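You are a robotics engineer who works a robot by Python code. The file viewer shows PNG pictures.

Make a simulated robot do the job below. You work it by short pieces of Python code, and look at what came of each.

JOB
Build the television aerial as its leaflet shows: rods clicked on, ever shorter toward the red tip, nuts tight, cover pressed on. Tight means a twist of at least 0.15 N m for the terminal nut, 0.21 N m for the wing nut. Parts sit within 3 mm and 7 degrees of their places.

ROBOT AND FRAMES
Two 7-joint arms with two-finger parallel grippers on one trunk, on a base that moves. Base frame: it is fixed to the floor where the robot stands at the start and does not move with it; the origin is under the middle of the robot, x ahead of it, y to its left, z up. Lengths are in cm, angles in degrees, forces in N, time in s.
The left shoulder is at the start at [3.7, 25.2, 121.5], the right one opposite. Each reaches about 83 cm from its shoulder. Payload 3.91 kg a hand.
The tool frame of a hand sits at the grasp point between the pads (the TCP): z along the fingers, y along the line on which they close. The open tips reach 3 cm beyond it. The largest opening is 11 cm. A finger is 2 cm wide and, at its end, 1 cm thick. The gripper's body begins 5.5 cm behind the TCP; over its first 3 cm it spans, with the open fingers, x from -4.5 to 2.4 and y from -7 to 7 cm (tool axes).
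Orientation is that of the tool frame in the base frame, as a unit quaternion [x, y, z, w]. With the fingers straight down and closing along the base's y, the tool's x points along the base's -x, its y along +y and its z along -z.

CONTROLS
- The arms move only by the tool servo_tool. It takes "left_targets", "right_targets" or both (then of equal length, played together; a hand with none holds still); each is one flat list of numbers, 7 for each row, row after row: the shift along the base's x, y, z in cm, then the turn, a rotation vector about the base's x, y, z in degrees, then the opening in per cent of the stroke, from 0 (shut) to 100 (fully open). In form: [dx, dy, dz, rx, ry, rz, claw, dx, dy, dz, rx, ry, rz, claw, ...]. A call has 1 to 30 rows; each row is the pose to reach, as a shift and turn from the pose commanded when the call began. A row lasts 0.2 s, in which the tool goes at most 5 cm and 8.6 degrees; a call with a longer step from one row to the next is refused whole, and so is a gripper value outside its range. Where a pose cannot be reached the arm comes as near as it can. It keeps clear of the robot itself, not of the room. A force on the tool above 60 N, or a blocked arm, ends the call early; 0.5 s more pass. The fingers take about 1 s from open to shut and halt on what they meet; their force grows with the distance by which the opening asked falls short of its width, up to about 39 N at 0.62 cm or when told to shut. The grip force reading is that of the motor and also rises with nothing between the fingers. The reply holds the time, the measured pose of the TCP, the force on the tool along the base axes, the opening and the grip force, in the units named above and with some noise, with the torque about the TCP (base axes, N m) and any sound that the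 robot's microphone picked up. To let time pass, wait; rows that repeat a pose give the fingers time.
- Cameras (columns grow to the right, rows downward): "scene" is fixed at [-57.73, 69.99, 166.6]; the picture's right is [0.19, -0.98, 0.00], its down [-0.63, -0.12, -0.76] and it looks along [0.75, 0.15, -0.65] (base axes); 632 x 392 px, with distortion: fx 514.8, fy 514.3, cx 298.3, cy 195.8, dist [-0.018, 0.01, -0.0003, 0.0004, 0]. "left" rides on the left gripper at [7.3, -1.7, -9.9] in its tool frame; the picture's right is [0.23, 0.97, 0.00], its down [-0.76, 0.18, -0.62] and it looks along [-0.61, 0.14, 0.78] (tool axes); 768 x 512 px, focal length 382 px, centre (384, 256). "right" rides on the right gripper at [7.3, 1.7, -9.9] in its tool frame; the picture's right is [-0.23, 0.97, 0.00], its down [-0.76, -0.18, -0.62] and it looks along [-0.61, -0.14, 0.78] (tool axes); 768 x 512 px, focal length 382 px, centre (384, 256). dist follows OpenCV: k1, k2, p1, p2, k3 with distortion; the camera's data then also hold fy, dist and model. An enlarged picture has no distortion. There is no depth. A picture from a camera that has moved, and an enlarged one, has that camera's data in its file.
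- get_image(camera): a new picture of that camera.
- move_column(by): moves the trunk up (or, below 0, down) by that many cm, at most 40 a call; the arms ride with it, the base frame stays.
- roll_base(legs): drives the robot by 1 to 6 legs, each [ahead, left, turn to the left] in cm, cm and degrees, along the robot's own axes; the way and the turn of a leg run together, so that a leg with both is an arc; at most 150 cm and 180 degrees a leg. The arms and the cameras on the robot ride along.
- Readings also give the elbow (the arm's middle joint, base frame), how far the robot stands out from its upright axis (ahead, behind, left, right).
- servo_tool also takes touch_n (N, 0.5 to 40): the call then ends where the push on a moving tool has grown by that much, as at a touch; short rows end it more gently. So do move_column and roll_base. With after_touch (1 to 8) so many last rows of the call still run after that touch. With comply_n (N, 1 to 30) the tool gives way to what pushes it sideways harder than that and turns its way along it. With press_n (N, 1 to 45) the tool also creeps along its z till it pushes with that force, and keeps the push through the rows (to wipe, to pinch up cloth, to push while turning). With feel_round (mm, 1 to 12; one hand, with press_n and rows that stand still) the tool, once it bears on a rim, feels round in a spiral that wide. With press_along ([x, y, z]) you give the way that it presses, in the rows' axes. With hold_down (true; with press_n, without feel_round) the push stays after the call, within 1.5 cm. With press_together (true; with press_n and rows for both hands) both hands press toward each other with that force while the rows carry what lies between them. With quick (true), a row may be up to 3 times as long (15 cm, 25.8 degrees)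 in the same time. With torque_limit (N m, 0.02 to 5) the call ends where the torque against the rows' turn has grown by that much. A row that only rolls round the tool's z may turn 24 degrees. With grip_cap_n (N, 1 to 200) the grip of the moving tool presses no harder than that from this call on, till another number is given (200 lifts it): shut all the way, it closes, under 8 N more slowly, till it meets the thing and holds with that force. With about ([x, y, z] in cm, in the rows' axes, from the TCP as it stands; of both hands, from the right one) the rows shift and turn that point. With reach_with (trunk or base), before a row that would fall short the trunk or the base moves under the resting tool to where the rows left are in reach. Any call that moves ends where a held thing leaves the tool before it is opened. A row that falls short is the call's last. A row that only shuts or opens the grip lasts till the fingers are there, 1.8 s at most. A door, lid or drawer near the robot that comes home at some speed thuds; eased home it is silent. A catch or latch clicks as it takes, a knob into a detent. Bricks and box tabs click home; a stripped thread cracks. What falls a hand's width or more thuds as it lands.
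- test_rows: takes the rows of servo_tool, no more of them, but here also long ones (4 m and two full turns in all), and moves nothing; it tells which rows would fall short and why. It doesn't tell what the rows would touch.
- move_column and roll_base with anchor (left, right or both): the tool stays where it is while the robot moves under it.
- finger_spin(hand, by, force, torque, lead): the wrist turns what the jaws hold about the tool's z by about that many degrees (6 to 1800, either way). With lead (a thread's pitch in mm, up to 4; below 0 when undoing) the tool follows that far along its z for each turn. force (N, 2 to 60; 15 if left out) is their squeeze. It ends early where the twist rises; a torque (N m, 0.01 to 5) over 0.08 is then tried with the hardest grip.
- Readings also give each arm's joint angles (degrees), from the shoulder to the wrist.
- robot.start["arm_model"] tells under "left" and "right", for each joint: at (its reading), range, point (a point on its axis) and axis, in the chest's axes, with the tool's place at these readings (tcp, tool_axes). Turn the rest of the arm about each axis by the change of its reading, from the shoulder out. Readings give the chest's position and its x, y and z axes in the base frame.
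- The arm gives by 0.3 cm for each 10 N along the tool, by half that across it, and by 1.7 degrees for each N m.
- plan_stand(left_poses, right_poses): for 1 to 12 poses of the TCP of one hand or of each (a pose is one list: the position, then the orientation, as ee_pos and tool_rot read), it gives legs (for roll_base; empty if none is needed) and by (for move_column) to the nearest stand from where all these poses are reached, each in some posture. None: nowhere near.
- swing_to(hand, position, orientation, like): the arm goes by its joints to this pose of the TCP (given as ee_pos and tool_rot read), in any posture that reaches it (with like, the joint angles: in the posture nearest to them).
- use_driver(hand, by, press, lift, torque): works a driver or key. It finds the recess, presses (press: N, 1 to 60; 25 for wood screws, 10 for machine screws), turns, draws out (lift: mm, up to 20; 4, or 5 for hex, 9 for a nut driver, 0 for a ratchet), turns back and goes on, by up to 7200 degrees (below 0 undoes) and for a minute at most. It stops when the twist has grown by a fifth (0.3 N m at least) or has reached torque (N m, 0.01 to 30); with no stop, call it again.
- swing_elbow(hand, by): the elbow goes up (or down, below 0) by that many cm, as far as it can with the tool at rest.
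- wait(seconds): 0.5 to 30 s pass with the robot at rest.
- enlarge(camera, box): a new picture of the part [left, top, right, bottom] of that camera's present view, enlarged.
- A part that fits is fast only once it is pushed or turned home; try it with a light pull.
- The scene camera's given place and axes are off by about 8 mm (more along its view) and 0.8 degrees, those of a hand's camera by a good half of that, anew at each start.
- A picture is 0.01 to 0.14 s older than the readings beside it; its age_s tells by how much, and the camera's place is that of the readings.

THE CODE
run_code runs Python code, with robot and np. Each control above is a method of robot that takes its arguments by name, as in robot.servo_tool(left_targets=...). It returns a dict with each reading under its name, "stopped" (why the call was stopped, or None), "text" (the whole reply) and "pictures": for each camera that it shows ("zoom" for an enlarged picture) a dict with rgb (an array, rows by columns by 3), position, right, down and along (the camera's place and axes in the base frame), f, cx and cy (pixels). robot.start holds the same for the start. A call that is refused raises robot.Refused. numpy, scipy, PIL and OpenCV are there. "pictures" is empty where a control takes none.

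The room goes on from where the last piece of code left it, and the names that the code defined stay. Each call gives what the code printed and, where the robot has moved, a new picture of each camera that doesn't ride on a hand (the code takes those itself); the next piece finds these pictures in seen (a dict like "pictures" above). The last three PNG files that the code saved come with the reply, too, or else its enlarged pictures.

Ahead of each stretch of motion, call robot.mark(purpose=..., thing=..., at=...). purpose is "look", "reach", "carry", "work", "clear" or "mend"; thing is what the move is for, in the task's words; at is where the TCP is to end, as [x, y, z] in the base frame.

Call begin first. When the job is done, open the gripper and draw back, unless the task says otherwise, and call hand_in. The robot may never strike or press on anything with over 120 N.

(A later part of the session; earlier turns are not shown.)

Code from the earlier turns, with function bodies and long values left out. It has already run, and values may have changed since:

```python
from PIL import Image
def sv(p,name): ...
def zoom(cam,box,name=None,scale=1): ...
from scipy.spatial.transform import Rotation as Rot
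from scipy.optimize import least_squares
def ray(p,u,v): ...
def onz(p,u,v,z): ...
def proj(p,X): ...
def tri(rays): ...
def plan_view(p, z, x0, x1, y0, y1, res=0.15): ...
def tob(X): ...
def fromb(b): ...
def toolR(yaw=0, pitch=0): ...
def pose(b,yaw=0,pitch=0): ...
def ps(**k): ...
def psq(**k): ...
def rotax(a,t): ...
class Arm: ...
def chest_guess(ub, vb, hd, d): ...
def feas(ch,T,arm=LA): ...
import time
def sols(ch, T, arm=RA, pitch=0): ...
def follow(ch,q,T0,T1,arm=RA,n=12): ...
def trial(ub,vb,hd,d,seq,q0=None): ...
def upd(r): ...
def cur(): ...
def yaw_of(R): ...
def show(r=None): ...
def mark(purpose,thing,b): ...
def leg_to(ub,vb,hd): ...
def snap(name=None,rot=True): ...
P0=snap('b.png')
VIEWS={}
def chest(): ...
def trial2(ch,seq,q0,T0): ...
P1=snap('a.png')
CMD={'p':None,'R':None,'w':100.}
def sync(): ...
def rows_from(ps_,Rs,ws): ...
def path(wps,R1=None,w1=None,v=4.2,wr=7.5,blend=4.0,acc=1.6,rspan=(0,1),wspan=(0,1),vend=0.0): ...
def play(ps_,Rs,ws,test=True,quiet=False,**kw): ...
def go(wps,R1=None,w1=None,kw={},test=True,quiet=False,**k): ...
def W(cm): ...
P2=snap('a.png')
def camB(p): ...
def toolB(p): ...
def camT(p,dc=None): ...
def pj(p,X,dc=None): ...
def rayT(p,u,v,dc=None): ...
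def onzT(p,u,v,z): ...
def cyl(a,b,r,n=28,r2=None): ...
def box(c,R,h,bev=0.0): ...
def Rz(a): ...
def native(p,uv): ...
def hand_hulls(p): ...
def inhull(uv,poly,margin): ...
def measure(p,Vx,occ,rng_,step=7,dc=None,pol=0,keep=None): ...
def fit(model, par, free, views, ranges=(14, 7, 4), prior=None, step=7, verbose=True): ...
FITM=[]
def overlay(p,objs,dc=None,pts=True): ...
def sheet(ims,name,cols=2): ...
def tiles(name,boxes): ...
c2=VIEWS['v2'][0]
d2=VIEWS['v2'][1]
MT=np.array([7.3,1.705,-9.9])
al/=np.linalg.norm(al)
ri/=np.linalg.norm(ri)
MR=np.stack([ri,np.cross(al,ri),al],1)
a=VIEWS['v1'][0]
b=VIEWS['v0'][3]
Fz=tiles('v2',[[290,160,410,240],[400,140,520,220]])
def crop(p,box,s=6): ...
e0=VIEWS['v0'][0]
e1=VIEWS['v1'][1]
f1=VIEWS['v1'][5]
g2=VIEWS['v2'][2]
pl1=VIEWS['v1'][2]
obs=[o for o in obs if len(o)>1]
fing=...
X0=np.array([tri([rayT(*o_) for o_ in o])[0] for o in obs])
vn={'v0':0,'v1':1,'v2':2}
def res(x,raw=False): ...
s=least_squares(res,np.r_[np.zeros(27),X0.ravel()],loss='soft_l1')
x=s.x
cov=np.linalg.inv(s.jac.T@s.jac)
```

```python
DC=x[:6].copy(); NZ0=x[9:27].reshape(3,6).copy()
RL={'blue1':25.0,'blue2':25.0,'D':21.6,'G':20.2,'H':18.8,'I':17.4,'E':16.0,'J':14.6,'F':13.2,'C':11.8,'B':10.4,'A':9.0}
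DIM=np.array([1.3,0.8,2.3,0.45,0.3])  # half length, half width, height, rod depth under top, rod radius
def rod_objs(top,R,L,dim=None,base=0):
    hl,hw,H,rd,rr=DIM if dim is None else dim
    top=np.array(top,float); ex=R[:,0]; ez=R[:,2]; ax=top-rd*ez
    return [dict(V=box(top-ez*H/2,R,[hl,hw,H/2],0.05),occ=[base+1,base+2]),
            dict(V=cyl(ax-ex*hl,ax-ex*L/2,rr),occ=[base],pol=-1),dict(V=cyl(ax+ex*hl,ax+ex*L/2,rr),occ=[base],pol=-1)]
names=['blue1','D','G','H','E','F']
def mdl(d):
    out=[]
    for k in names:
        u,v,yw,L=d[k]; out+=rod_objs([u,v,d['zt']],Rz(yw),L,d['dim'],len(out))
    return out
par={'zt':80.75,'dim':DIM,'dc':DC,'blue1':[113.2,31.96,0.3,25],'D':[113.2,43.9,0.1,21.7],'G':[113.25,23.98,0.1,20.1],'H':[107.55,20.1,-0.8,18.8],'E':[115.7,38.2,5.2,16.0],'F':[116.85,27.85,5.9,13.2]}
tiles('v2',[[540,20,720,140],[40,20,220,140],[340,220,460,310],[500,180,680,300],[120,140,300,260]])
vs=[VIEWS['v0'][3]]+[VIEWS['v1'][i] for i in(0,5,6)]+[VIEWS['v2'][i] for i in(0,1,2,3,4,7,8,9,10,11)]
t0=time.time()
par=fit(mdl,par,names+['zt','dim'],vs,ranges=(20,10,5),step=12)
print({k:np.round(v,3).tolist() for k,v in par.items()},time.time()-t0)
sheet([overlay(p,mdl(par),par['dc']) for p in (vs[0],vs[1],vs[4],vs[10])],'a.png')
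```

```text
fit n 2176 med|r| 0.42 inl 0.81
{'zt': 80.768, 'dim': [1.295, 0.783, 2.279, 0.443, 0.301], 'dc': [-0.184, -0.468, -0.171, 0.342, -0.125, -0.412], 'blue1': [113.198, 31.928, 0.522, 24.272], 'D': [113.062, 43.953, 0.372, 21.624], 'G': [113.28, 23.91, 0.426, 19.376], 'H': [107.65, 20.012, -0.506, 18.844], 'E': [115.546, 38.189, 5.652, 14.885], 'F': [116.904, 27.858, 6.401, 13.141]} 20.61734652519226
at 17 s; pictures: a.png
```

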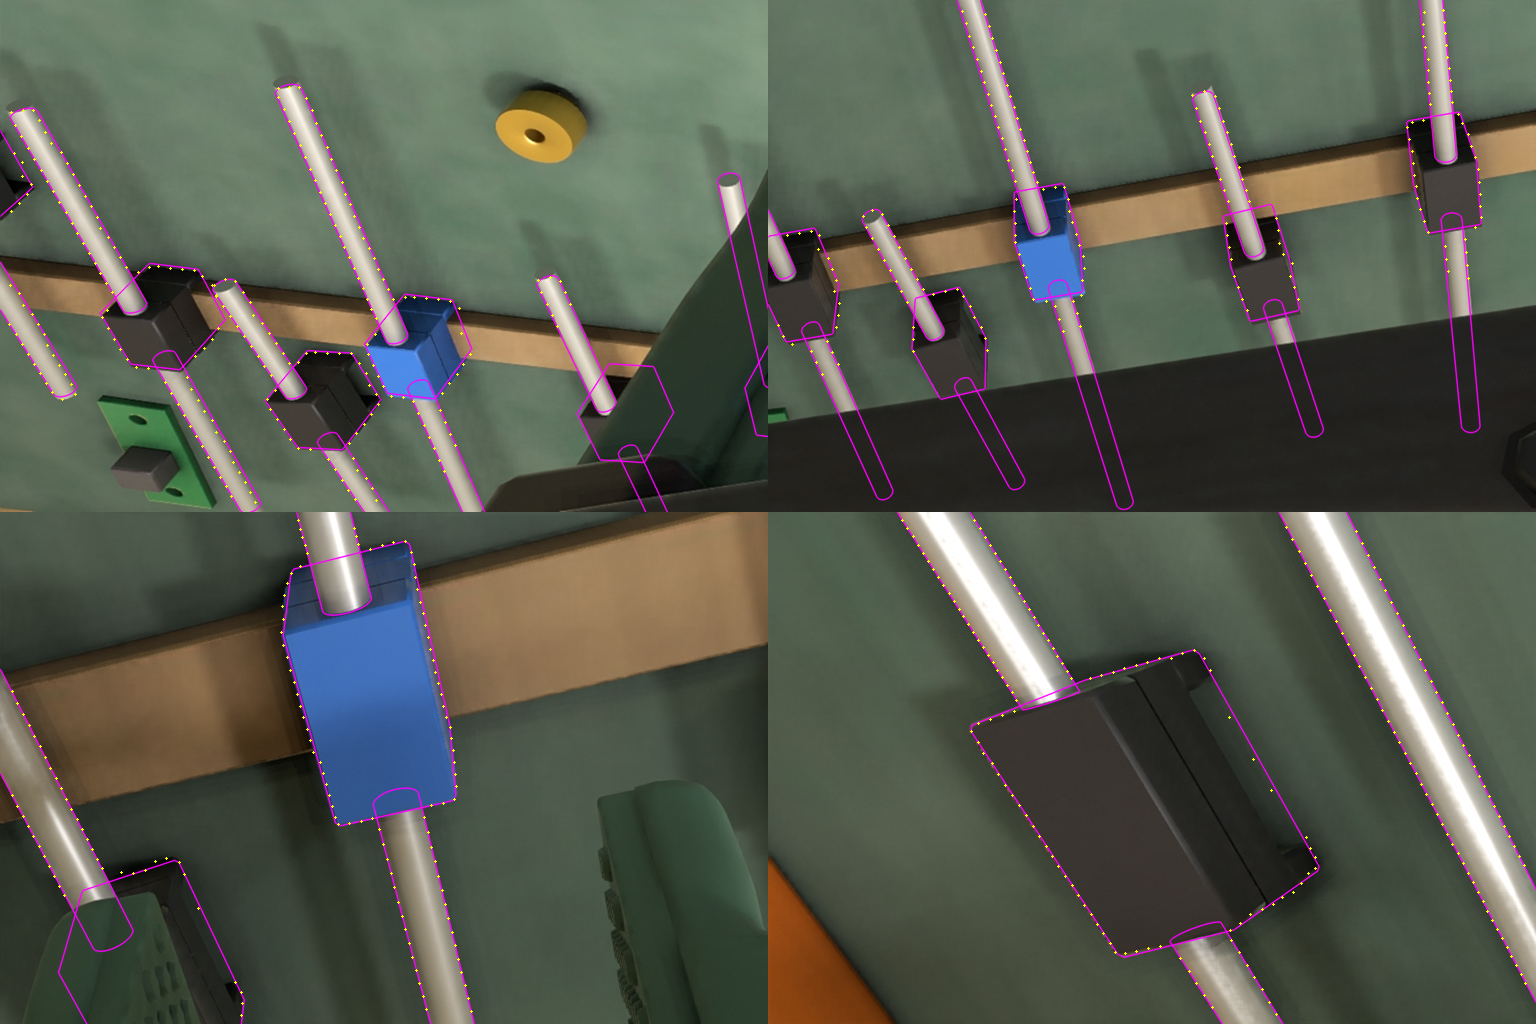

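```python
DIM=np.array([1.3,0.79,2.29,0.445,0.3]); ZT=80.77
POS={k:par[k][:3].copy() for k in names}
def hold(n,w=None,**kw):
    return play([CMD['p']]*n,[CMD['R']]*n,[CMD['w'] if w is None else w]*n,test=False,**kw)
def truepose():
    p=snap(); t,R=toolB(p); return t,R
u,v,yw=POS['blue1']
mark('reach','blue rod',[u,v,82.5])
go([[u,v+0.05,85],[u,v+0.05,82.53]],toolR(yw),W(3.0),v=2.5,acc=1.0,blend=1.5)
t,R=truepose(); print(t,yaw_of(R),R[:,2])
hold(1,0)
t,R=truepose(); print(t,yaw_of(R),R[:,2])
T=tiles('g1',[[290,110,470,230],[290,0,470,120]]); sv(T[0],'a.png'); snap('b.png')
```

```text
t 18.0 tcp [113.26  32.04  82.59] yaw 0.30 zax [0.0009, 0.0018, -1.0] F [ 0.06 -0.08 -0.1 ] M [-0.   -0.03  0.  ] w 2.97 g 0.0 stop None
   q [104  50 -81  60  83 -83  33] elb [ 86.  18. 105.] base [38.6  50.12] hd 24.6
    ["right joints allow a turn about the tool's z of: [140.0, -200.0]"]
[113.13  31.96  82.57] 0.34486909033472907 [ 0.  0. -1.]
t 18.5 tcp [113.26  32.01  82.56] yaw 0.30 zax [0.0009, 0.0018, -1.0] F [ 0.5  1.  -0.5] M [-0.01  0.02  0.02] w 1.51 g 39.2 stop None
   q [104  50 -81  60  83 -83  33] elb [ 86.  18. 106.] base [38.6  50.12] hd 24.6
    ['right_mean force: [0.33, 0.02, -0.04]', "right joints allow a turn about the tool's z of: [140.0, -200.0]"]
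[113.12  31.93  82.54] 0.3243475258731034 [ 0.  0. -1.]
at 19 s; pictures: scene, a.png, b.png
```

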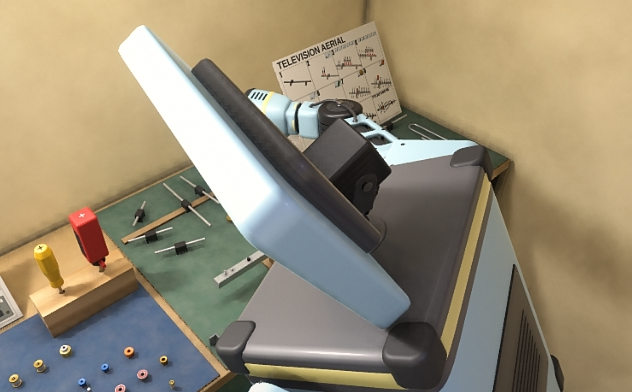

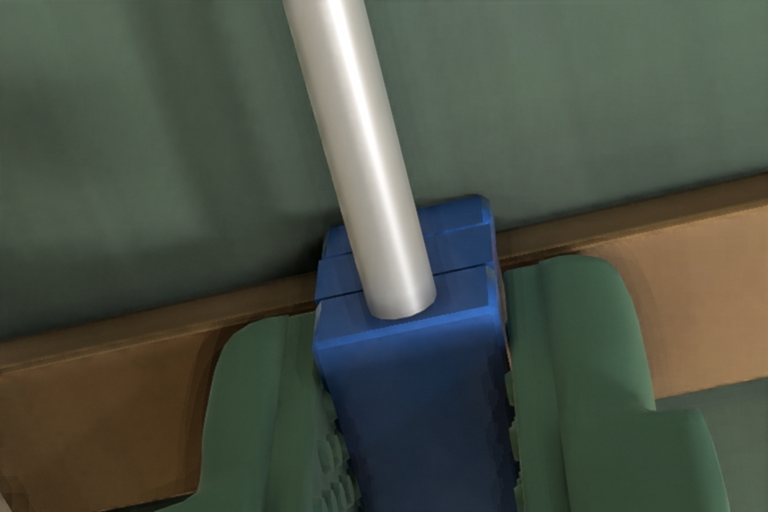

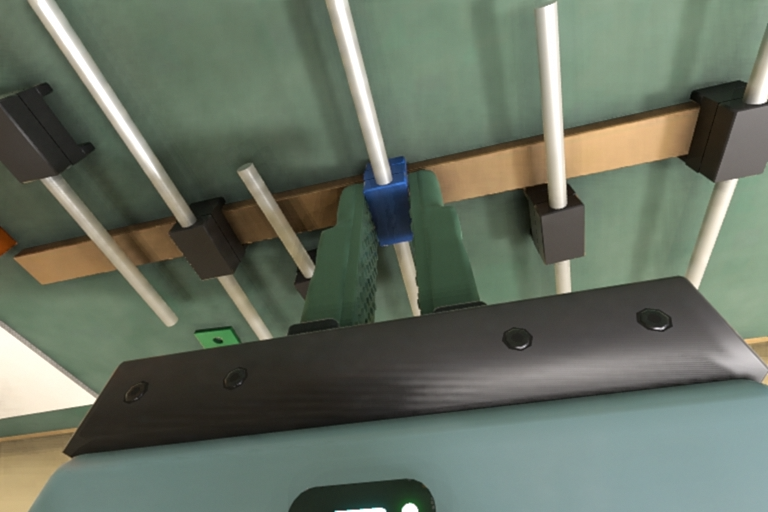

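```python
tiles('g1',[[500,140,620,280],[640,60,768,200],[140,170,320,290],[0,70,150,190],[480,0,660,120]])
def held_objs(p,h,L):
    # h: x,y,z of the clip's top in tool axes, then roll,pitch,yaw (deg) about tool axes
    t,R=toolB(p); Rr=R@Rot.from_rotvec(h[3:6],degrees=True).as_matrix()@np.diag([-1,1,-1.])
    return t+R@h[:3],Rr
def fit_held(vs,L,h0=None,verbose=True):
    def m(d):
        top,Rr=held_objs(vs[0],d['h'],L); return rod_objs(top,Rr,L)
    h0=np.array([0,0,1.77,0,0,0.]) if h0 is None else h0
    for p in vs: p['w_']=p.get('w')
    d=fit(m,{'h':h0},['h'],vs,ranges=(22,10,5),step=6,prior={'h':[.5,.1,.15,.5,1.5,1]},verbose=verbose)
    return d['h'],m(d)
tiles('g1',[[300,190,480,310]])
vs=[VIEWS['g1'][i] for i in(0,1,-1)]
h,ob=fit_held(vs,25); print(h); sheet([overlay(p,ob) for p in (vs[0],vs[2])],'a.png')
mark('carry','blue rod',[83.6,46.3,92])
go([[113.2,32,93],[90,44,94.5],[83.6,46.3,92]],toolR(0.45),blend=5)
P3=snap('b.png')
```

```text
fit n 426 med|r| 0.06 inl 0.96
[ 0.03 -0.    1.74  0.13 -0.73 -0.32]
t 21.4 tcp [83.66 46.24 91.9 ] yaw 0.30 zax [0.0009, 0.0018, -1.0] F [-0.88  0.34  0.1 ] M [-0.01  0.05  0.  ] w 1.51 g 39.2 stop None
   q [109  55 -81 130  87 -95  99] elb [ 86.  15. 109.] base [38.6  50.12] hd 24.6
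    ["right joints allow a turn about the tool's z of: [70.0, -270.0]"]
at 21 s; pictures: scene, a.png, b.png
```

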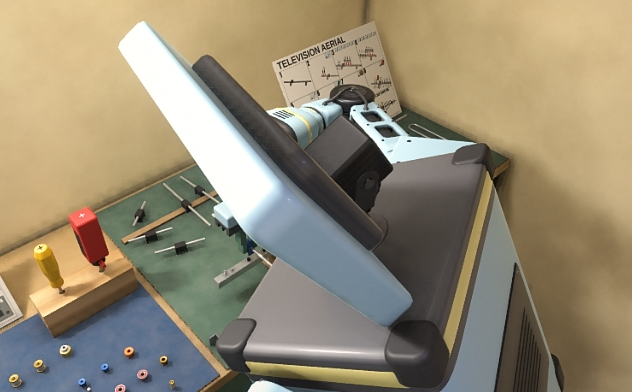

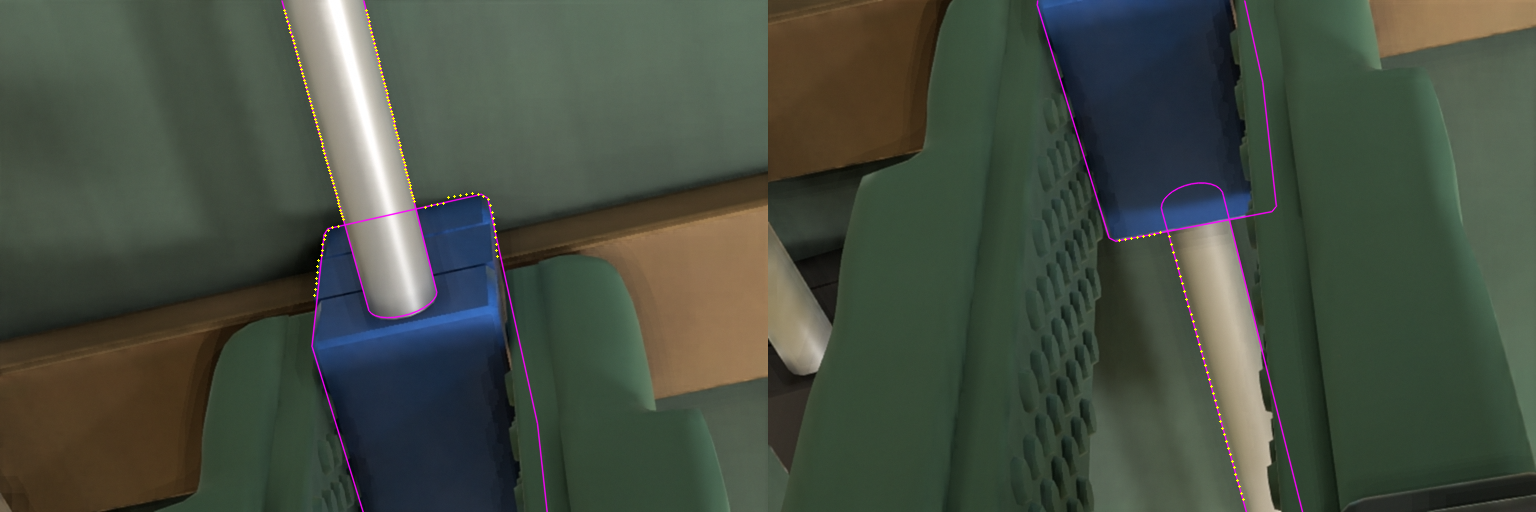

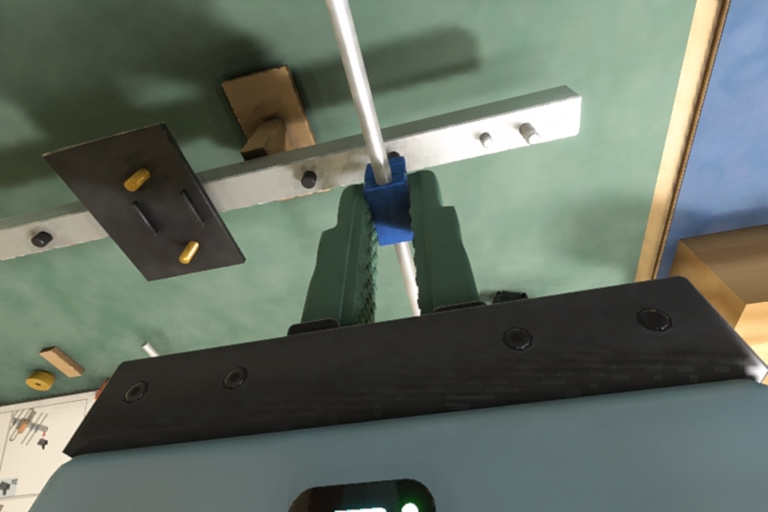

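```python
T=tiles('v3',[[290,110,470,230],[430,70,610,190],[170,120,350,240],[30,110,270,290],[0,180,150,280],[290,0,470,120],[300,190,480,310]])
def getdc(d,p):
    return d.get('dc',DC)+d.get('nz_'+p.get('name',''),0)
def fit(model,par,free,views,ranges=(14,7,4),prior=None,step=7,verbose=True):
    par={k:np.array(v,float) for k,v in par.items()}; p0={k:v.copy() for k,v in par.items()}
    def pack(): return np.concatenate([np.atleast_1d(par[k]).ravel() for k in free])
    def unpack(x):
        d=dict(par);i=0
        for k in free: n=par[k].size; d[k]=x[i:i+n].reshape(par[k].shape); i+=n
        return d
    for rg in ranges:
        ob=model(par); M=[]
        for p in views:
            for oi,o in enumerate(ob):
                if o.get('skip') or ('views' in o and p.get('name') not in o['views']): continue
                m=measure(p,o['V'],[ob[j]['V'] for j in o.get('occ',[])]+p.get('occ',[]),rg,o.get('step',step),getdc(par,p),o.get('pol',0),o.get('keep'))
                if m: m['o']=oi; M.append(m)
        def res(x,raw=False):
            d=unpack(x); ob=model(d); out=[]; cams={}
            for m in M:
                p=m['p']
                if id(p) not in cams: cams[id(p)]=camT(p,getdc(d,p))
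                c,Rc=cams[id(p)]
                Vx=ob[m['o']]['V']; X=(Vx[m['I']]*(1-m['t'][:,None])+Vx[m['J']]*m['t'][:,None]-c)@Rc
                uv=X[:,:2]/X[:,2:]*p['f']+[p['cx'],p['cy']]
                out.append(((uv-m['q'])*m['n']).sum(1)*(1 if raw else m['wt']))
            if raw: return out
            out=np.concatenate(out); sc=max(rg/4,0.8); out=np.sign(out)*sc*np.sqrt(np.log1p((out/sc)**2))
            pr=[np.atleast_1d((d[k]-p0[k])/np.array(s)).ravel()*3 for k,s in (prior or {}).items() if k in free]
            return np.concatenate([out]+pr)
        x0=pack(); sol=least_squares(lambda dx:res(x0+dx),np.zeros_like(x0),x_scale=0.1,max_nfev=15,ftol=1e-5); par=unpack(x0+sol.x)
    rr=np.concatenate(res(pack(),True))
    if verbose: print('fit n',len(rr),'med|r| %.2f'%np.median(np.abs(rr)),'inl %.2f'%np.mean(np.abs(rr)<1.5))
    FITM[:]=M
    return par
vs=[T[0],T[5],T[6]]
h,ob=fit_held(vs,25,h); print('held',h)
for p in T: p['occ']=[o['V'] for o in ob]
# rough starts
for n,(p,u_,v_,z) in {'b2':(P3,310,181,85.6),'p1':(P3,39,240,85.6),'loc':(P3,487,143,85.6),'stud':(P3,533,138,86.3),'pc1':(P3,43,156,85.4),'pc2':(P3,162,124,85.4),'pc3':(P3,244,261,85.4),'pc4':(P3,148,281,85.4),'end1':(P3,580,96,85.05),'end2':(P3,579,133,85.05)}.items(): print(n,onzT(p,u_,v_,z))
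for u_,v_ in [(244,72),(195,86),(148,99),(102,112),(59,124),(17,136)]: print(onzT(P1,u_,v_,85.6))
sheet([np.asarray(T[i]['rgb']).astype(np.uint8) for i in range(4)],'a.png')
```

```text
fit n 388 med|r| 0.23 inl 0.84
held [-0.04 -0.    1.82  0.24  0.14 -0.25]
b2 [83.71 42.26 85.6 ]
p1 [83.83 26.48 85.6 ]
loc [83.67 50.79 85.6 ]
stud [83.56 52.62 86.3 ]
pc1 [79.76 30.26 85.4 ]
pc2 [79.65 36.68 85.4 ]
pc3 [87.82 36.71 85.4 ]
pc4 [88.   30.31 85.4 ]
end1 [82.67 54.95 85.05]
end2 [84.37 55.05 85.05]
[83.78 26.59 85.6 ]
[83.83 22.5  85.6 ]
[83.86 18.41 85.6 ]
[83.91 14.23 85.6 ]
[83.94 10.16 85.6 ]
[84.   6.  85.6]
at 21 s; pictures: a.png
```

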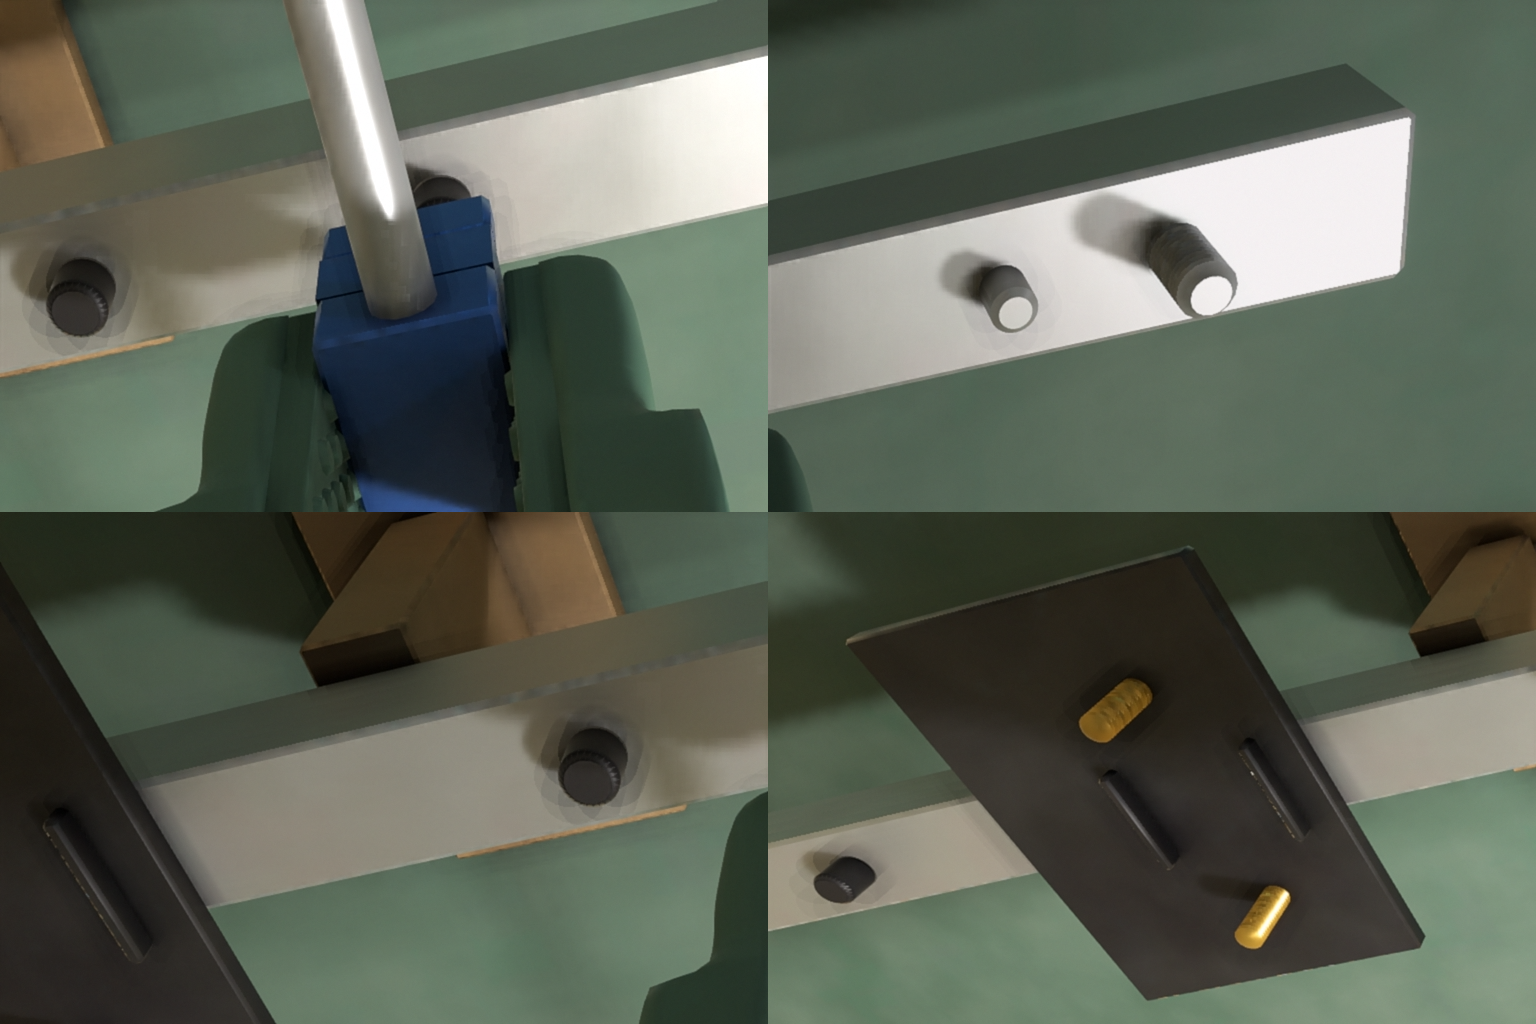

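```python
def pin(c,r,h,ch=0.06,n=24):
    c=np.array(c,float); return np.vstack([cyl(c,c+[0,0,h-ch],r,n),cyl(c+[0,0,h-ch*0.5],c+[0,0,h],r-ch,n)])
def dome(c,r,h,n=20):
    c=np.array(c,float); out=[cyl(c,c+[0,0,h-r*0.8],r,n)]
    for a_ in (30,60): out.append(cyl(c+[0,0,h-r*0.8],c+[0,0,h-r*0.8+r*0.8*np.sin(np.radians(a_))],r*np.cos(np.radians(a_)),n)[n:])
    out.append([c+[0,0,h]]); return np.vstack(out)
BP={'o':[83.77,26.57,85.05,0.5],'pit':4.11,'bl':[15.68,19.85],'pin':[0.3,0.6],'bw':[0.9,1.8,28.45],'pl':[3.72,10.13,4.07,0.35],'ts':[8.13,2.2,0.25,1.3],'st':[24.2,26.0,0.25,0.6,0.3,1.25]}
def bpt(d,s,x=0,z=0):
    o=d['o']; return np.array(o[:3])+Rz(o[3])@np.array([x,s,z])
def pin_s(d,k):
    return {'b2':d['bl'][0],'b1':d['bl'][1]}[k] if k[0]=='b' else -(int(k[1:])-1)*float(d['pit'])
PINS=['b1','b2']+['p%d'%i for i in range(1,11)]
USED=set()
def boom_objs(d,base=0):
    R=Rz(d['o'][3]); hw,H,e=d['bw']; s0,s1,ph,pt_=d['pl']; out=[]
    out.append(dict(V=box(bpt(d,(s0+s1)/2,0,pt_/2),R,[ph,(s1-s0)/2,pt_/2],0.04),occ=[],step=12))
    for sa,sb in ((-38,-25),(-25,-12),(-12,s0-0.3),(s1+0.3,20),(20,e)):
        lo=bpt(d,sa)[1]+1.0; hi=bpt(d,sb)[1]-(1.0 if sb!=e else -1); uc=d['o'][0]
        out.append(dict(V=box(bpt(d,(sa+sb)/2,0,-H/2),R,[hw,(sb-sa)/2,H/2],0.06),occ=[base],step=14,keep=(lambda X,lo=lo,hi=hi:(X[:,1]>lo)&(X[:,1]<hi))))
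    for k in PINS: out.append(dict(V=pin(bpt(d,pin_s(d,k)),*d['pin']),pol=1,step=5,skip=k in USED,name=k))
    s,x_,r_,h_=d['ts']
    for sg in(-1,1): out.append(dict(V=dome(bpt(d,s,sg*x_,pt_),r_,h_),pol=-1,step=5,name='t%d'%sg))
    a1,a2,r1,h1,r2,h2=d['st']
    out.append(dict(V=pin(bpt(d,a1),r1,h1,0.08),step=5,name='loc')); out.append(dict(V=pin(bpt(d,a2),r2,h2,0.1),step=5,name='stud'))
    return out
vb=[VIEWS['v0'][i] for i in(0,1)]+[VIEWS['v1'][i] for i in(1,2,3,4)]+T[:5]
t0=time.time()
BP=fit(boom_objs,BP,list(BP),vb,ranges=(14,7,4),prior={'pit':.1,'bl':.2,'pin':.1,'bw':.2,'pl':.2,'ts':.2,'st':.2})
print({k:np.round(v,3).tolist() for k,v in BP.items()},time.time()-t0)
sheet([overlay(p,boom_objs(BP)) for p in (vb[0],vb[4],T[1],T[3])],'a.png')
```

```text
fit n 1746 med|r| 0.61 inl 0.70
{'o': [83.79, 26.655, 85.204, 0.612], 'pit': 4.119, 'bl': [15.565, 19.715], 'pin': [0.335, 0.674], 'bw': [0.894, 1.721, 28.305], 'pl': [3.836, 10.106, 4.074, 0.467], 'ts': [8.019, 2.188, 0.263, 1.328], 'st': [24.092, 25.931, 0.275, 0.638, 0.293, 1.273]} 11.183738231658936
at 21 s; pictures: a.png
```

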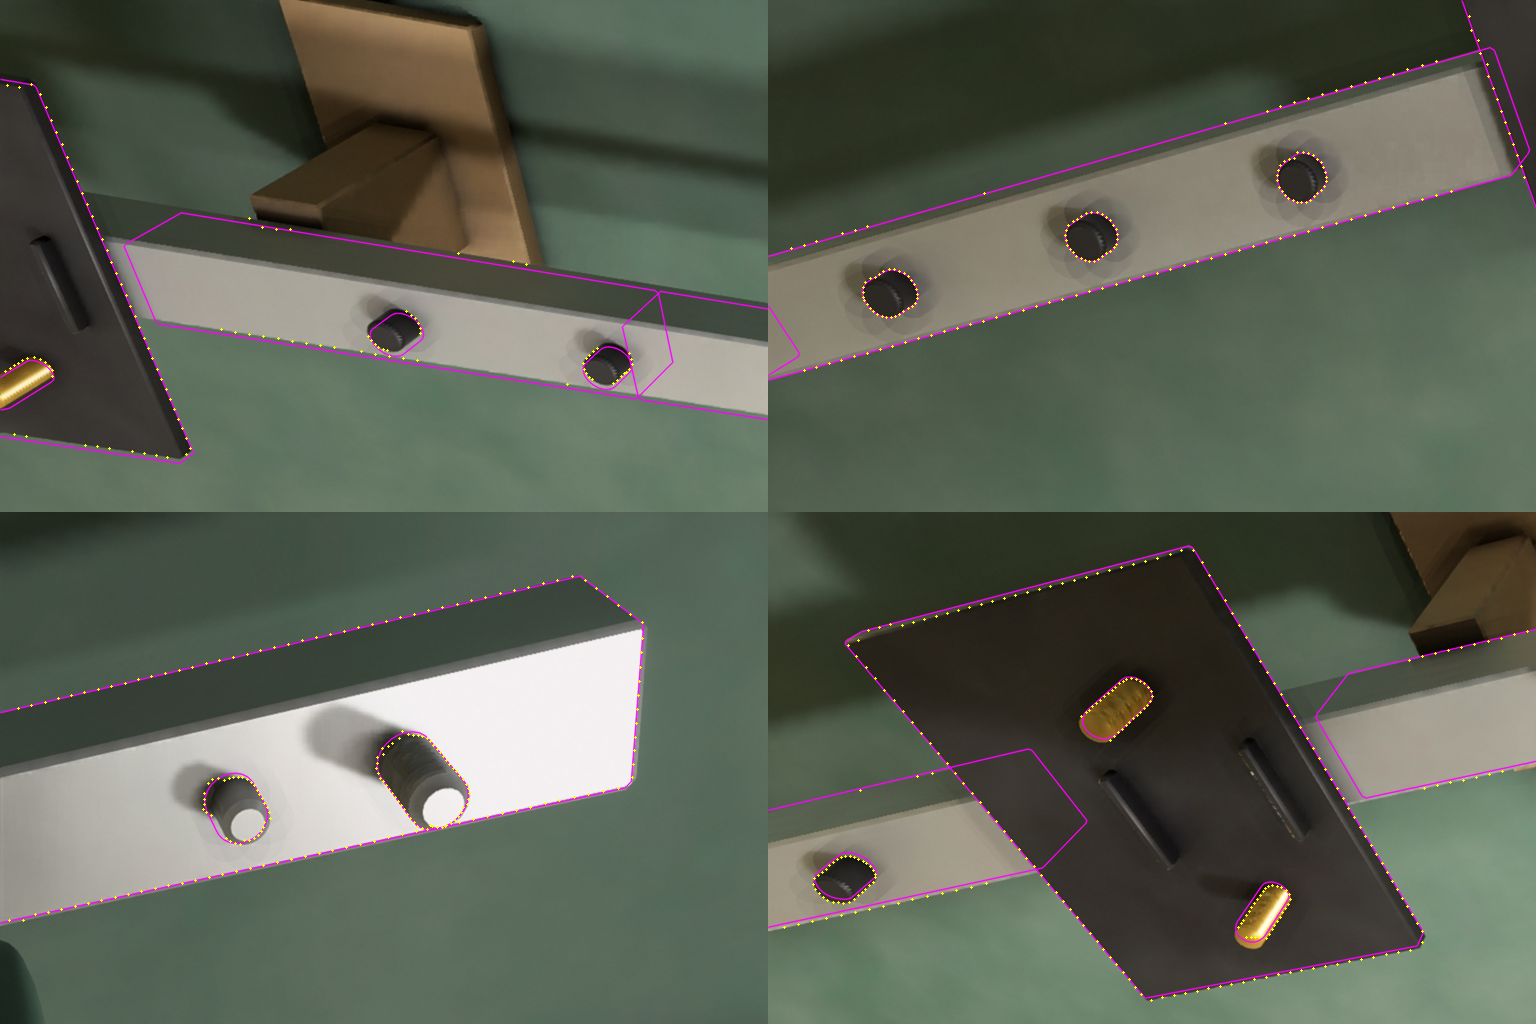

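```python
import inspect
EXTRA=[None]
def fit(model,par,free,views,ranges=(14,7,4),prior=None,step=7,verbose=True,extra=None,p0=None):
    par={k:np.array(v,float) for k,v in par.items()}; p0=dict({k:v.copy() for k,v in par.items()},**(p0 or {}))
    def pack(): return np.concatenate([np.atleast_1d(par[k]).ravel() for k in free])
    def unpack(x):
        d=dict(par);i=0
        for k in free: n=par[k].size; d[k]=x[i:i+n].reshape(par[k].shape); i+=n
        return d
    for rg in ranges:
        ob=model(par); M=[]
        for p in views:
            for oi,o in enumerate(ob):
                if o.get('skip') or ('views' in o and p.get('name') not in o['views']): continue
                m=measure(p,o['V'],[ob[j]['V'] for j in o.get('occ',[])]+(p.get('occ',[]) if not o.get('held') else []),rg,o.get('step',step),getdc(par,p),o.get('pol',0),o.get('keep'))
                if m: m['o']=oi; M.append(m)
        def res(x,raw=False):
            d=unpack(x); ob=model(d); out=[]; cams={}
            for m in M:
                p=m['p']
                if id(p) not in cams: cams[id(p)]=camT(p,getdc(d,p))
                c,Rc=cams[id(p)]
                Vx=ob[m['o']]['V']; X=(Vx[m['I']]*(1-m['t'][:,None])+Vx[m['J']]*m['t'][:,None]-c)@Rc
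                uv=X[:,:2]/X[:,2:]*p['f']+[p['cx'],p['cy']]
                out.append(((uv-m['q'])*m['n']).sum(1)*(1 if raw else m['wt']))
            if raw: return out
            out=np.concatenate(out); sc=max(rg/4,0.8); out=np.sign(out)*sc*np.sqrt(np.log1p((out/sc)**2))
            pr=[np.atleast_1d((d[k]-p0[k])/np.array(s)).ravel()*2 for k,s in (prior or {}).items() if k in free]
            return np.concatenate([out]+pr+([extra(d)] if extra else []))
        x0=pack(); sol=least_squares(lambda dx:res(x0+dx),np.zeros_like(x0),x_scale=0.1,max_nfev=12,ftol=1e-4); par=unpack(x0+sol.x)
    rr=np.concatenate(res(pack(),True))
    if verbose: print('fit n',len(rr),'med|r| %.2f'%np.median(np.abs(rr)),'inl %.2f'%np.mean(np.abs(rr)<1.5))
    FITM[:]=M
    return par
def fing_res(d):
    out=[];fd=d['fd']
    for p,w,s,sx,u,v in fing:
        t,R=toolB(p); out+=list((pj(p,t+R@np.array([sx*(1+fd[0]),s*(w/2+fd[1]),3+fd[2]]),d['dc'])-[u,v])/(2.0*p['f']/1628+0.3))
    return np.array(out)*2
def joint(d):
    out=boom_objs(d)
    for o in out: o['views']=('v0','v1','v3')
    for k in names:
        u,v,yw=d[k]; ob=rod_objs([u,v,d['zt']],Rz(yw),RL[k]-0.3,d['dim'],len(out))
        for o in ob: o['views']=('v0','v1','v2') if k=='blue1' else ('v0','v1','v2','g1')
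        for o in ob[1:]: o['step']=25; o['keep']=(lambda X,u=u,L=RL[k]:np.abs(X[:,0]-u)<L/2-1.0)
        out+=ob
    return out
JP=dict(BP); JP.update({k:POS[k] for k in names}); JP.update(zt=ZT,dim=DIM,dc=DC,fd=[-0.03,0.04,0])
vnames=['v0','v1','v2','g1','v3']
for k in vnames: JP['nz_'+k]=np.zeros(6)
allv=vb+[VIEWS['v0'][3]]+[VIEWS['v1'][i] for i in(0,5,6)]+[VIEWS['v2'][i] for i in(0,1,2,7,8,10)]+VIEWS['g1'][2:7]
pri={'pit':.1,'bl':.2,'pin':.1,'bw':.2,'pl':.2,'ts':.2,'st':.2,'dim':.03,'dc':[.6,.6,.6,.5,.5,.5],'fd':[.1,.1,.05]}
for k in vnames: pri['nz_'+k]=[.06,.06,.06,.05,.05,.05]
t0=time.time()
JP=fit(joint,JP,list(JP),allv,ranges=(9,4),prior=pri,extra=fing_res,step=10)
for k,v in JP.items(): print(k,np.round(v,3).tolist())
print(time.time()-t0)
sheet([overlay(p,joint(JP),getdc(JP,p)) for p in (vb[0],T[2],VIEWS['g1'][4],T[3])],'a.png')
```

```text
fit n 3559 med|r| 0.28 inl 0.90
o [83.71, 26.652, 85.199, 0.629]
pit 4.11
bl [15.531, 19.746]
pin [0.338, 0.682]
bw [0.896, 1.79, 28.226]
pl [3.822, 10.105, 4.093, 0.407]
ts [8.007, 2.208, 0.253, 1.462]
st [24.055, 25.862, 0.248, 0.637, 0.293, 1.252]
blue1 [113.19, 31.988, 0.569]
D [113.059, 44.005, 0.642]
G [113.267, 23.982, 0.559]
H [107.636, 20.076, -0.342]
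E [115.616, 38.266, 5.752]
F [116.831, 27.921, 6.486]
zt 80.765
dim [1.294, 0.793, 2.3, 0.446, 0.299]
dc [0.002, -0.436, -0.119, 0.3, -0.148, -0.453]
fd [-0.036, 0.045, 0.001]
nz_v0 [0.006, -0.018, 0.033, -0.086, -0.007, -0.069]
nz_v1 [-0.047, 0.042, -0.02, 0.056, -0.038, 0.016]
nz_v2 [0.007, 0.054, -0.007, -0.005, 0.043, -0.001]
nz_g1 [-0.007, -0.074, -0.04, -0.034, 0.034, -0.032]
nz_v3 [0.041, -0.017, 0.039, 0.064, -0.068, 0.086]
27.168383359909058
at 21 s; pictures: a.png
```

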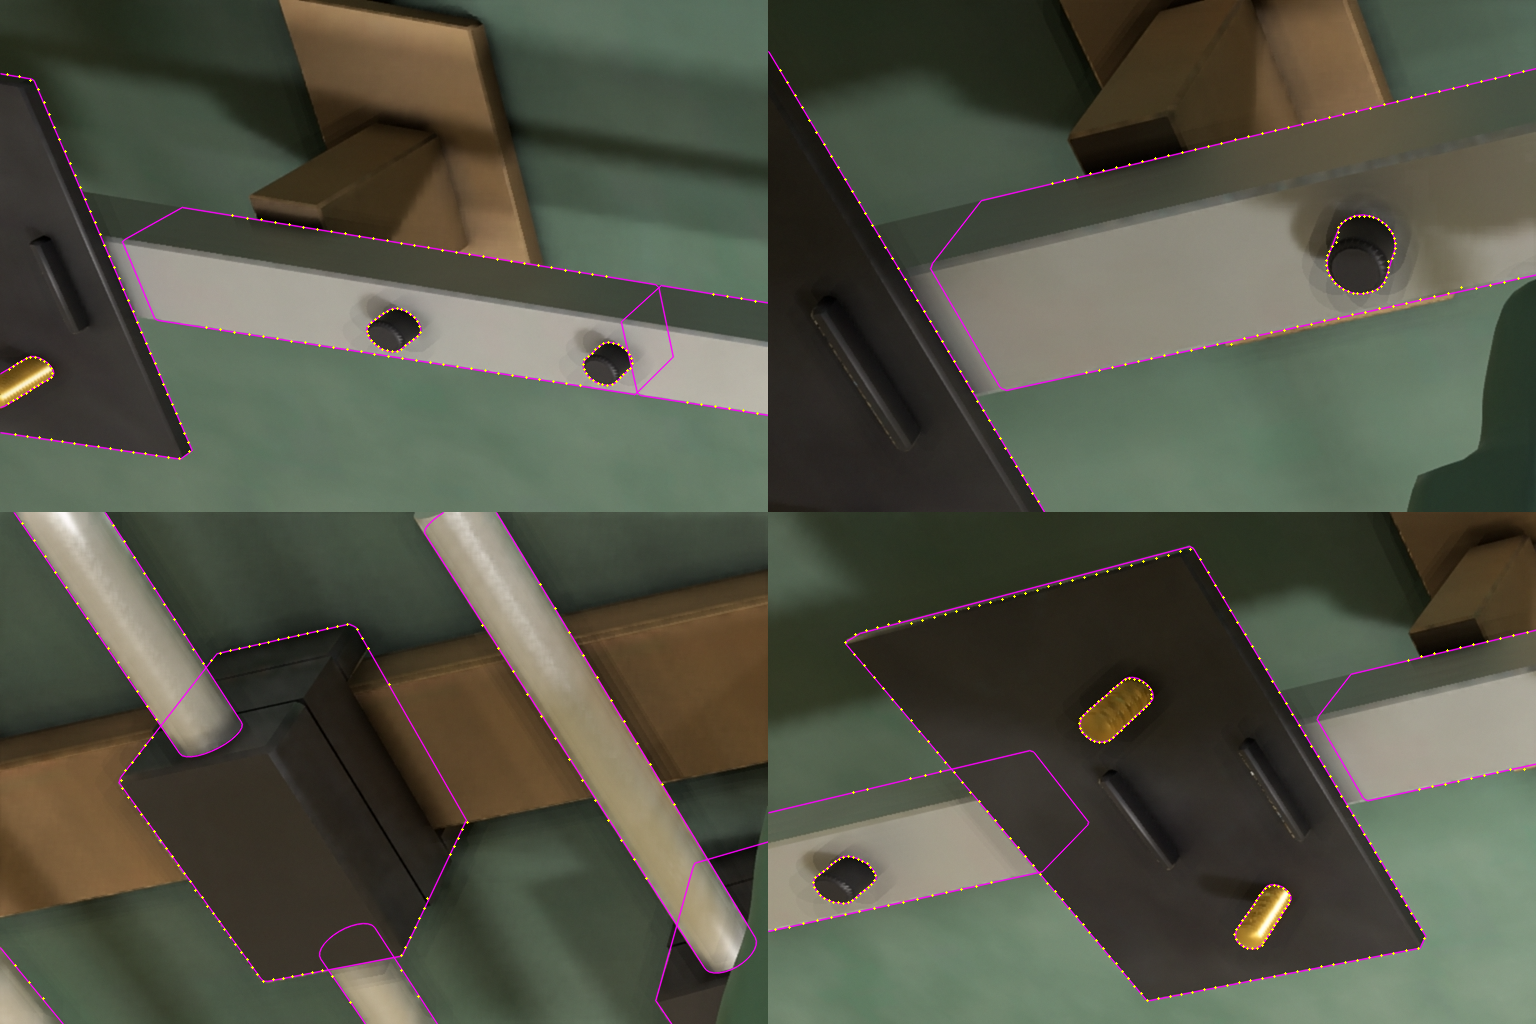

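```python
DC=JP['dc'].copy(); BP={k:JP[k] for k in BP}; DIM=JP['dim']; ZT=float(JP['zt']); POS={k:JP[k] for k in names}
def true_tool(p,nz):
    c,Rc=camT(p,DC+nz); R=Rc@(MR@Rot.from_rotvec(DC[:3],degrees=True).as_matrix()).T
    return c-R@(MT+DC[3:]),R
def fit_held(vs,L,h0,sz=0.03,verbose=True):
    def m(d):
        top,Rr=held_objs(vs[0],d['h'],L); ob=rod_objs(top,Rr,L)
        for o in ob: o['held']=True
        for o in ob[1:]: o['step']=12; o['keep']=(lambda X:np.linalg.norm(X-top,axis=1)<L/2-0.8)
        return ob
    d=fit(m,{'h':h0},['h'],vs,ranges=(20,8,4),step=5,prior={'h':[.3,.05,sz,.3,1.0,0.7]},verbose=verbose)
    return d['h'],m(d)
PLACED={}
def placed_objs(d,base):
    out=[]
    for k,(L,hz) in PLACED.items():
        ob=rod_objs(bpt(d,pin_s(d,k),0,hz),Rz(d['o'][3]),L,None,base+len(out))
        out+=ob
    return out
def locate(vs,ranges=(16,7,4),verbose=True):
    nm='nz_'+vs[0]['name']; ob=boom_objs(BP); occ=[o['V'] for o in placed_objs(BP,0)]
    for p in vs: p['occ']=p.get('occ',[])+occ
    d=fit(lambda d:ob,{nm:np.zeros(6)},[nm],vs,ranges=ranges,prior={nm:[.08,.08,.08,.08,.08,.08]},verbose=verbose)
    return d[nm]
SEAT=1.7
def align(p,nz,h,k):
    t,R=true_tool(p,nz); Rr=R@Rot.from_rotvec(h[3:6],degrees=True).as_matrix()@np.diag([-1,1,-1.])
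    foot=t+R@h[:3]-SEAT*Rr[:,2]; goal=bpt(BP,pin_s(BP,k))
    drot=Rot.from_matrix(Rz(BP['o'][3])@Rr.T).as_rotvec(degrees=True)
    return goal-foot,drot,foot-t
h,ob=fit_held([T[0],T[5],T[6]],25,np.array([-0.03,0,1.81,0,0,-0.2])); print(h)
dlt,drot,arm_=align(T[0],JP['nz_v3'],h,'b1'); print(dlt,drot)
def corr(dlt,drot,arm_,gain=1.0):
    dR=Rot.from_rotvec(drot*gain,degrees=True).as_matrix()
    return CMD['p']+dlt-(dR@arm_-arm_), dR@CMD['R']
g,Rg=corr(dlt,drot,arm_); print(g,yaw_of(Rg))
mark('carry','blue rod',g)
go([g+[0,0,1.0]],Rg,v=1.2,acc=0.7)
def look_place(name,L,h,k,sz=0.02):
    T=tiles(name,[[290,110,470,230],[290,0,470,120],[300,190,480,310],[430,70,670,230],[140,130,350,270],[0,160,210,300],[588,40,768,160]])
    h,ob=fit_held(T[:3],L,h,sz)
    for p in T: p['occ']=[o['V'] for o in ob]
    nz=locate([T[0]]+T[3:]); res_=align(T[0],nz,h,k)
    print('held',h,'nz',nz,'\n to go',res_[0],'rot',res_[1])
    sheet([overlay(p,boom_objs(BP),DC+nz) for p in (T[0],T[3],T[4],T[5])],'a.png')
    return h,res_
h,(dlt,drot,arm_)=look_place('b1a',25,h,'b1')
```

```text
fit n 215 med|r| 0.21 inl 0.88
[-0.05 -0.01  1.81  0.09  0.56 -0.16]
[-0.08  0.13 -3.29] [-0.03 -0.58  0.12]
[83.48 46.43 88.71] 0.5687934758116805
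t 22.4 tcp [83.51 46.46 89.75] yaw 0.46 zax [0.0116, 0.001, -0.9999] F [-0.94 -0.08  0.4 ] M [ 0.03 -0.02  0.  ] w 1.51 g 39.5 stop None
   q [106  55 -82 130  83 -93  99] elb [ 85.  16. 108.] base [38.6  50.12] hd 24.6
    ["right joints allow a turn about the tool's z of: [70.0, -270.0]"]
fit n 225 med|r| 0.22 inl 0.91
fit n 680 med|r| 0.20 inl 0.91
held [-0.05 -0.02  1.81  0.27  0.65 -0.08] nz [-0.01 -0.    0.07  0.04 -0.05  0.09] 
 to go [ 0.   -0.01 -0.95] rot [ 0.15 -0.    0.2 ]
at 22 s; pictures: scene, a.png
```

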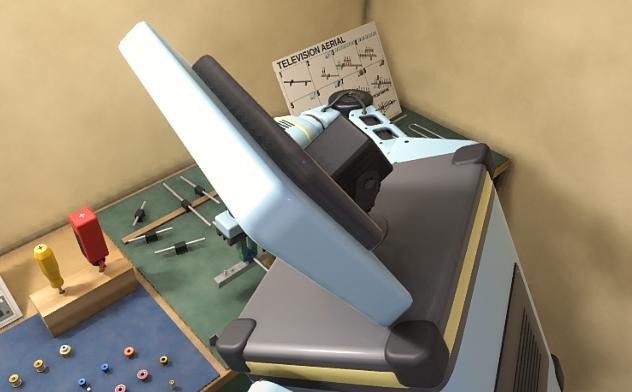

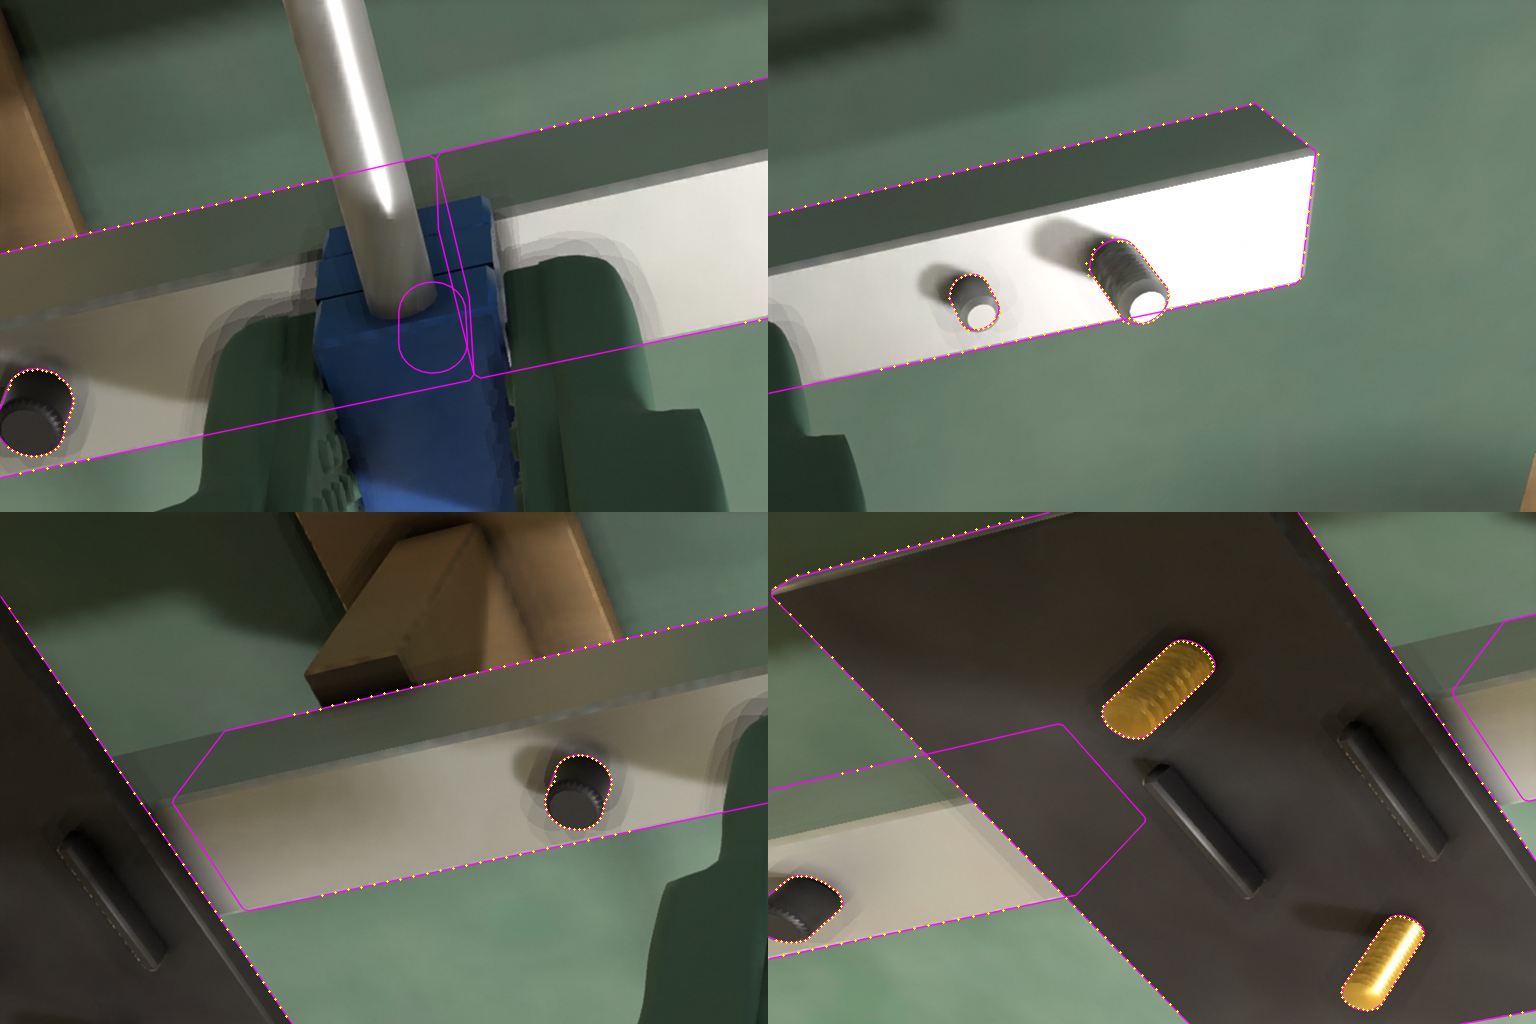

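```python
seat=CMD['p']+dlt
mark('work','blue rod',seat)
zs=[0.65,0.4,0.2,0.05,-0.1,-0.25,-0.4]
r=play([seat+[0,0,z] for z in zs],[CMD['R']]*len(zs),[0]*len(zs),test=False,touch_n=15)
print(r['text'])
h2,(d2,_,_)=look_place('b1b',25,h,'b1',sz=0.1)
```

```text
t 24.0 tcp [83.46 46.45 88.61] yaw 0.46 zax [0.0089, 0.0, -1.0] F [ 0.44 -1.92  7.2 ] M [-0.09  0.25  0.  ] w 1.51 g 39.0 stop None
   q [105  54 -83 130  81 -92  99] elb [ 85.  16. 107.] base [38.6  50.12] hd 24.6
    ["right joints allow a turn about the tool's z of: [70.0, -270.0]", 'heard: snap']
time_s: 24.0
left_ee_pos: [-53.27, 106.38, 100.97]
left_tool_rot: [-0.626, 0.78, -0.001, -0.001]
left_ft_force: [0.2, 0.0, -0.2]
left_moment: [0.04, -0.02, -0.01]
left_width: 11.01
left_grip_force: 0.1
left_joint angles: [35.5, 87.2, 10.4, 120.7, 96.7, -106.4, 31.5]
left_elbow: [-71.6, 83.3, 110.78]
right_ee_pos: [13.08, 94.62, 88.61]
right_tool_rot: [-0.45, 0.893, 0.002, 0.004]
right_ft_force: [1.8, -0.8, 7.2]
right_moment: [-0.25, 0.08, 0.0]
right_width: 1.51
right_grip_force: 39.0
right_joint angles: [105.2, 54.5, -83.0, 129.7, 81.2, -92.0, 98.8]
right_elbow: [38.7, 77.21, 106.92]
right joints allow a turn about the tool's z of: [70.0, -270.0]
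trunk travel left (down, up): [-38.0, 13.5]
robot x, y, heading: [-16.83, 60.98, 77.6]
stands out: [43.9, 29.8, 65.2, 57.2]
chest position: [-15.37, 65.87, 112.66]
chest axes: [[0.1892, 0.8584, -0.4768], [-0.9765, 0.2153, 0.0], [0.1027, 0.4656, 0.879]]
heard: snap
fit n 234 med|r| 0.17 inl 0.84
fit n 620 med|r| 0.19 inl 0.88
held [ 0.02 -0.01  1.79  0.38  1.06 -0.07] nz [0.06 0.07 0.08 0.06 0.04 0.05] 
 to go [0.1  0.01 0.06] rot [ 0.35 -0.55  0.2 ]
at 24 s; pictures: scene, a.png
```

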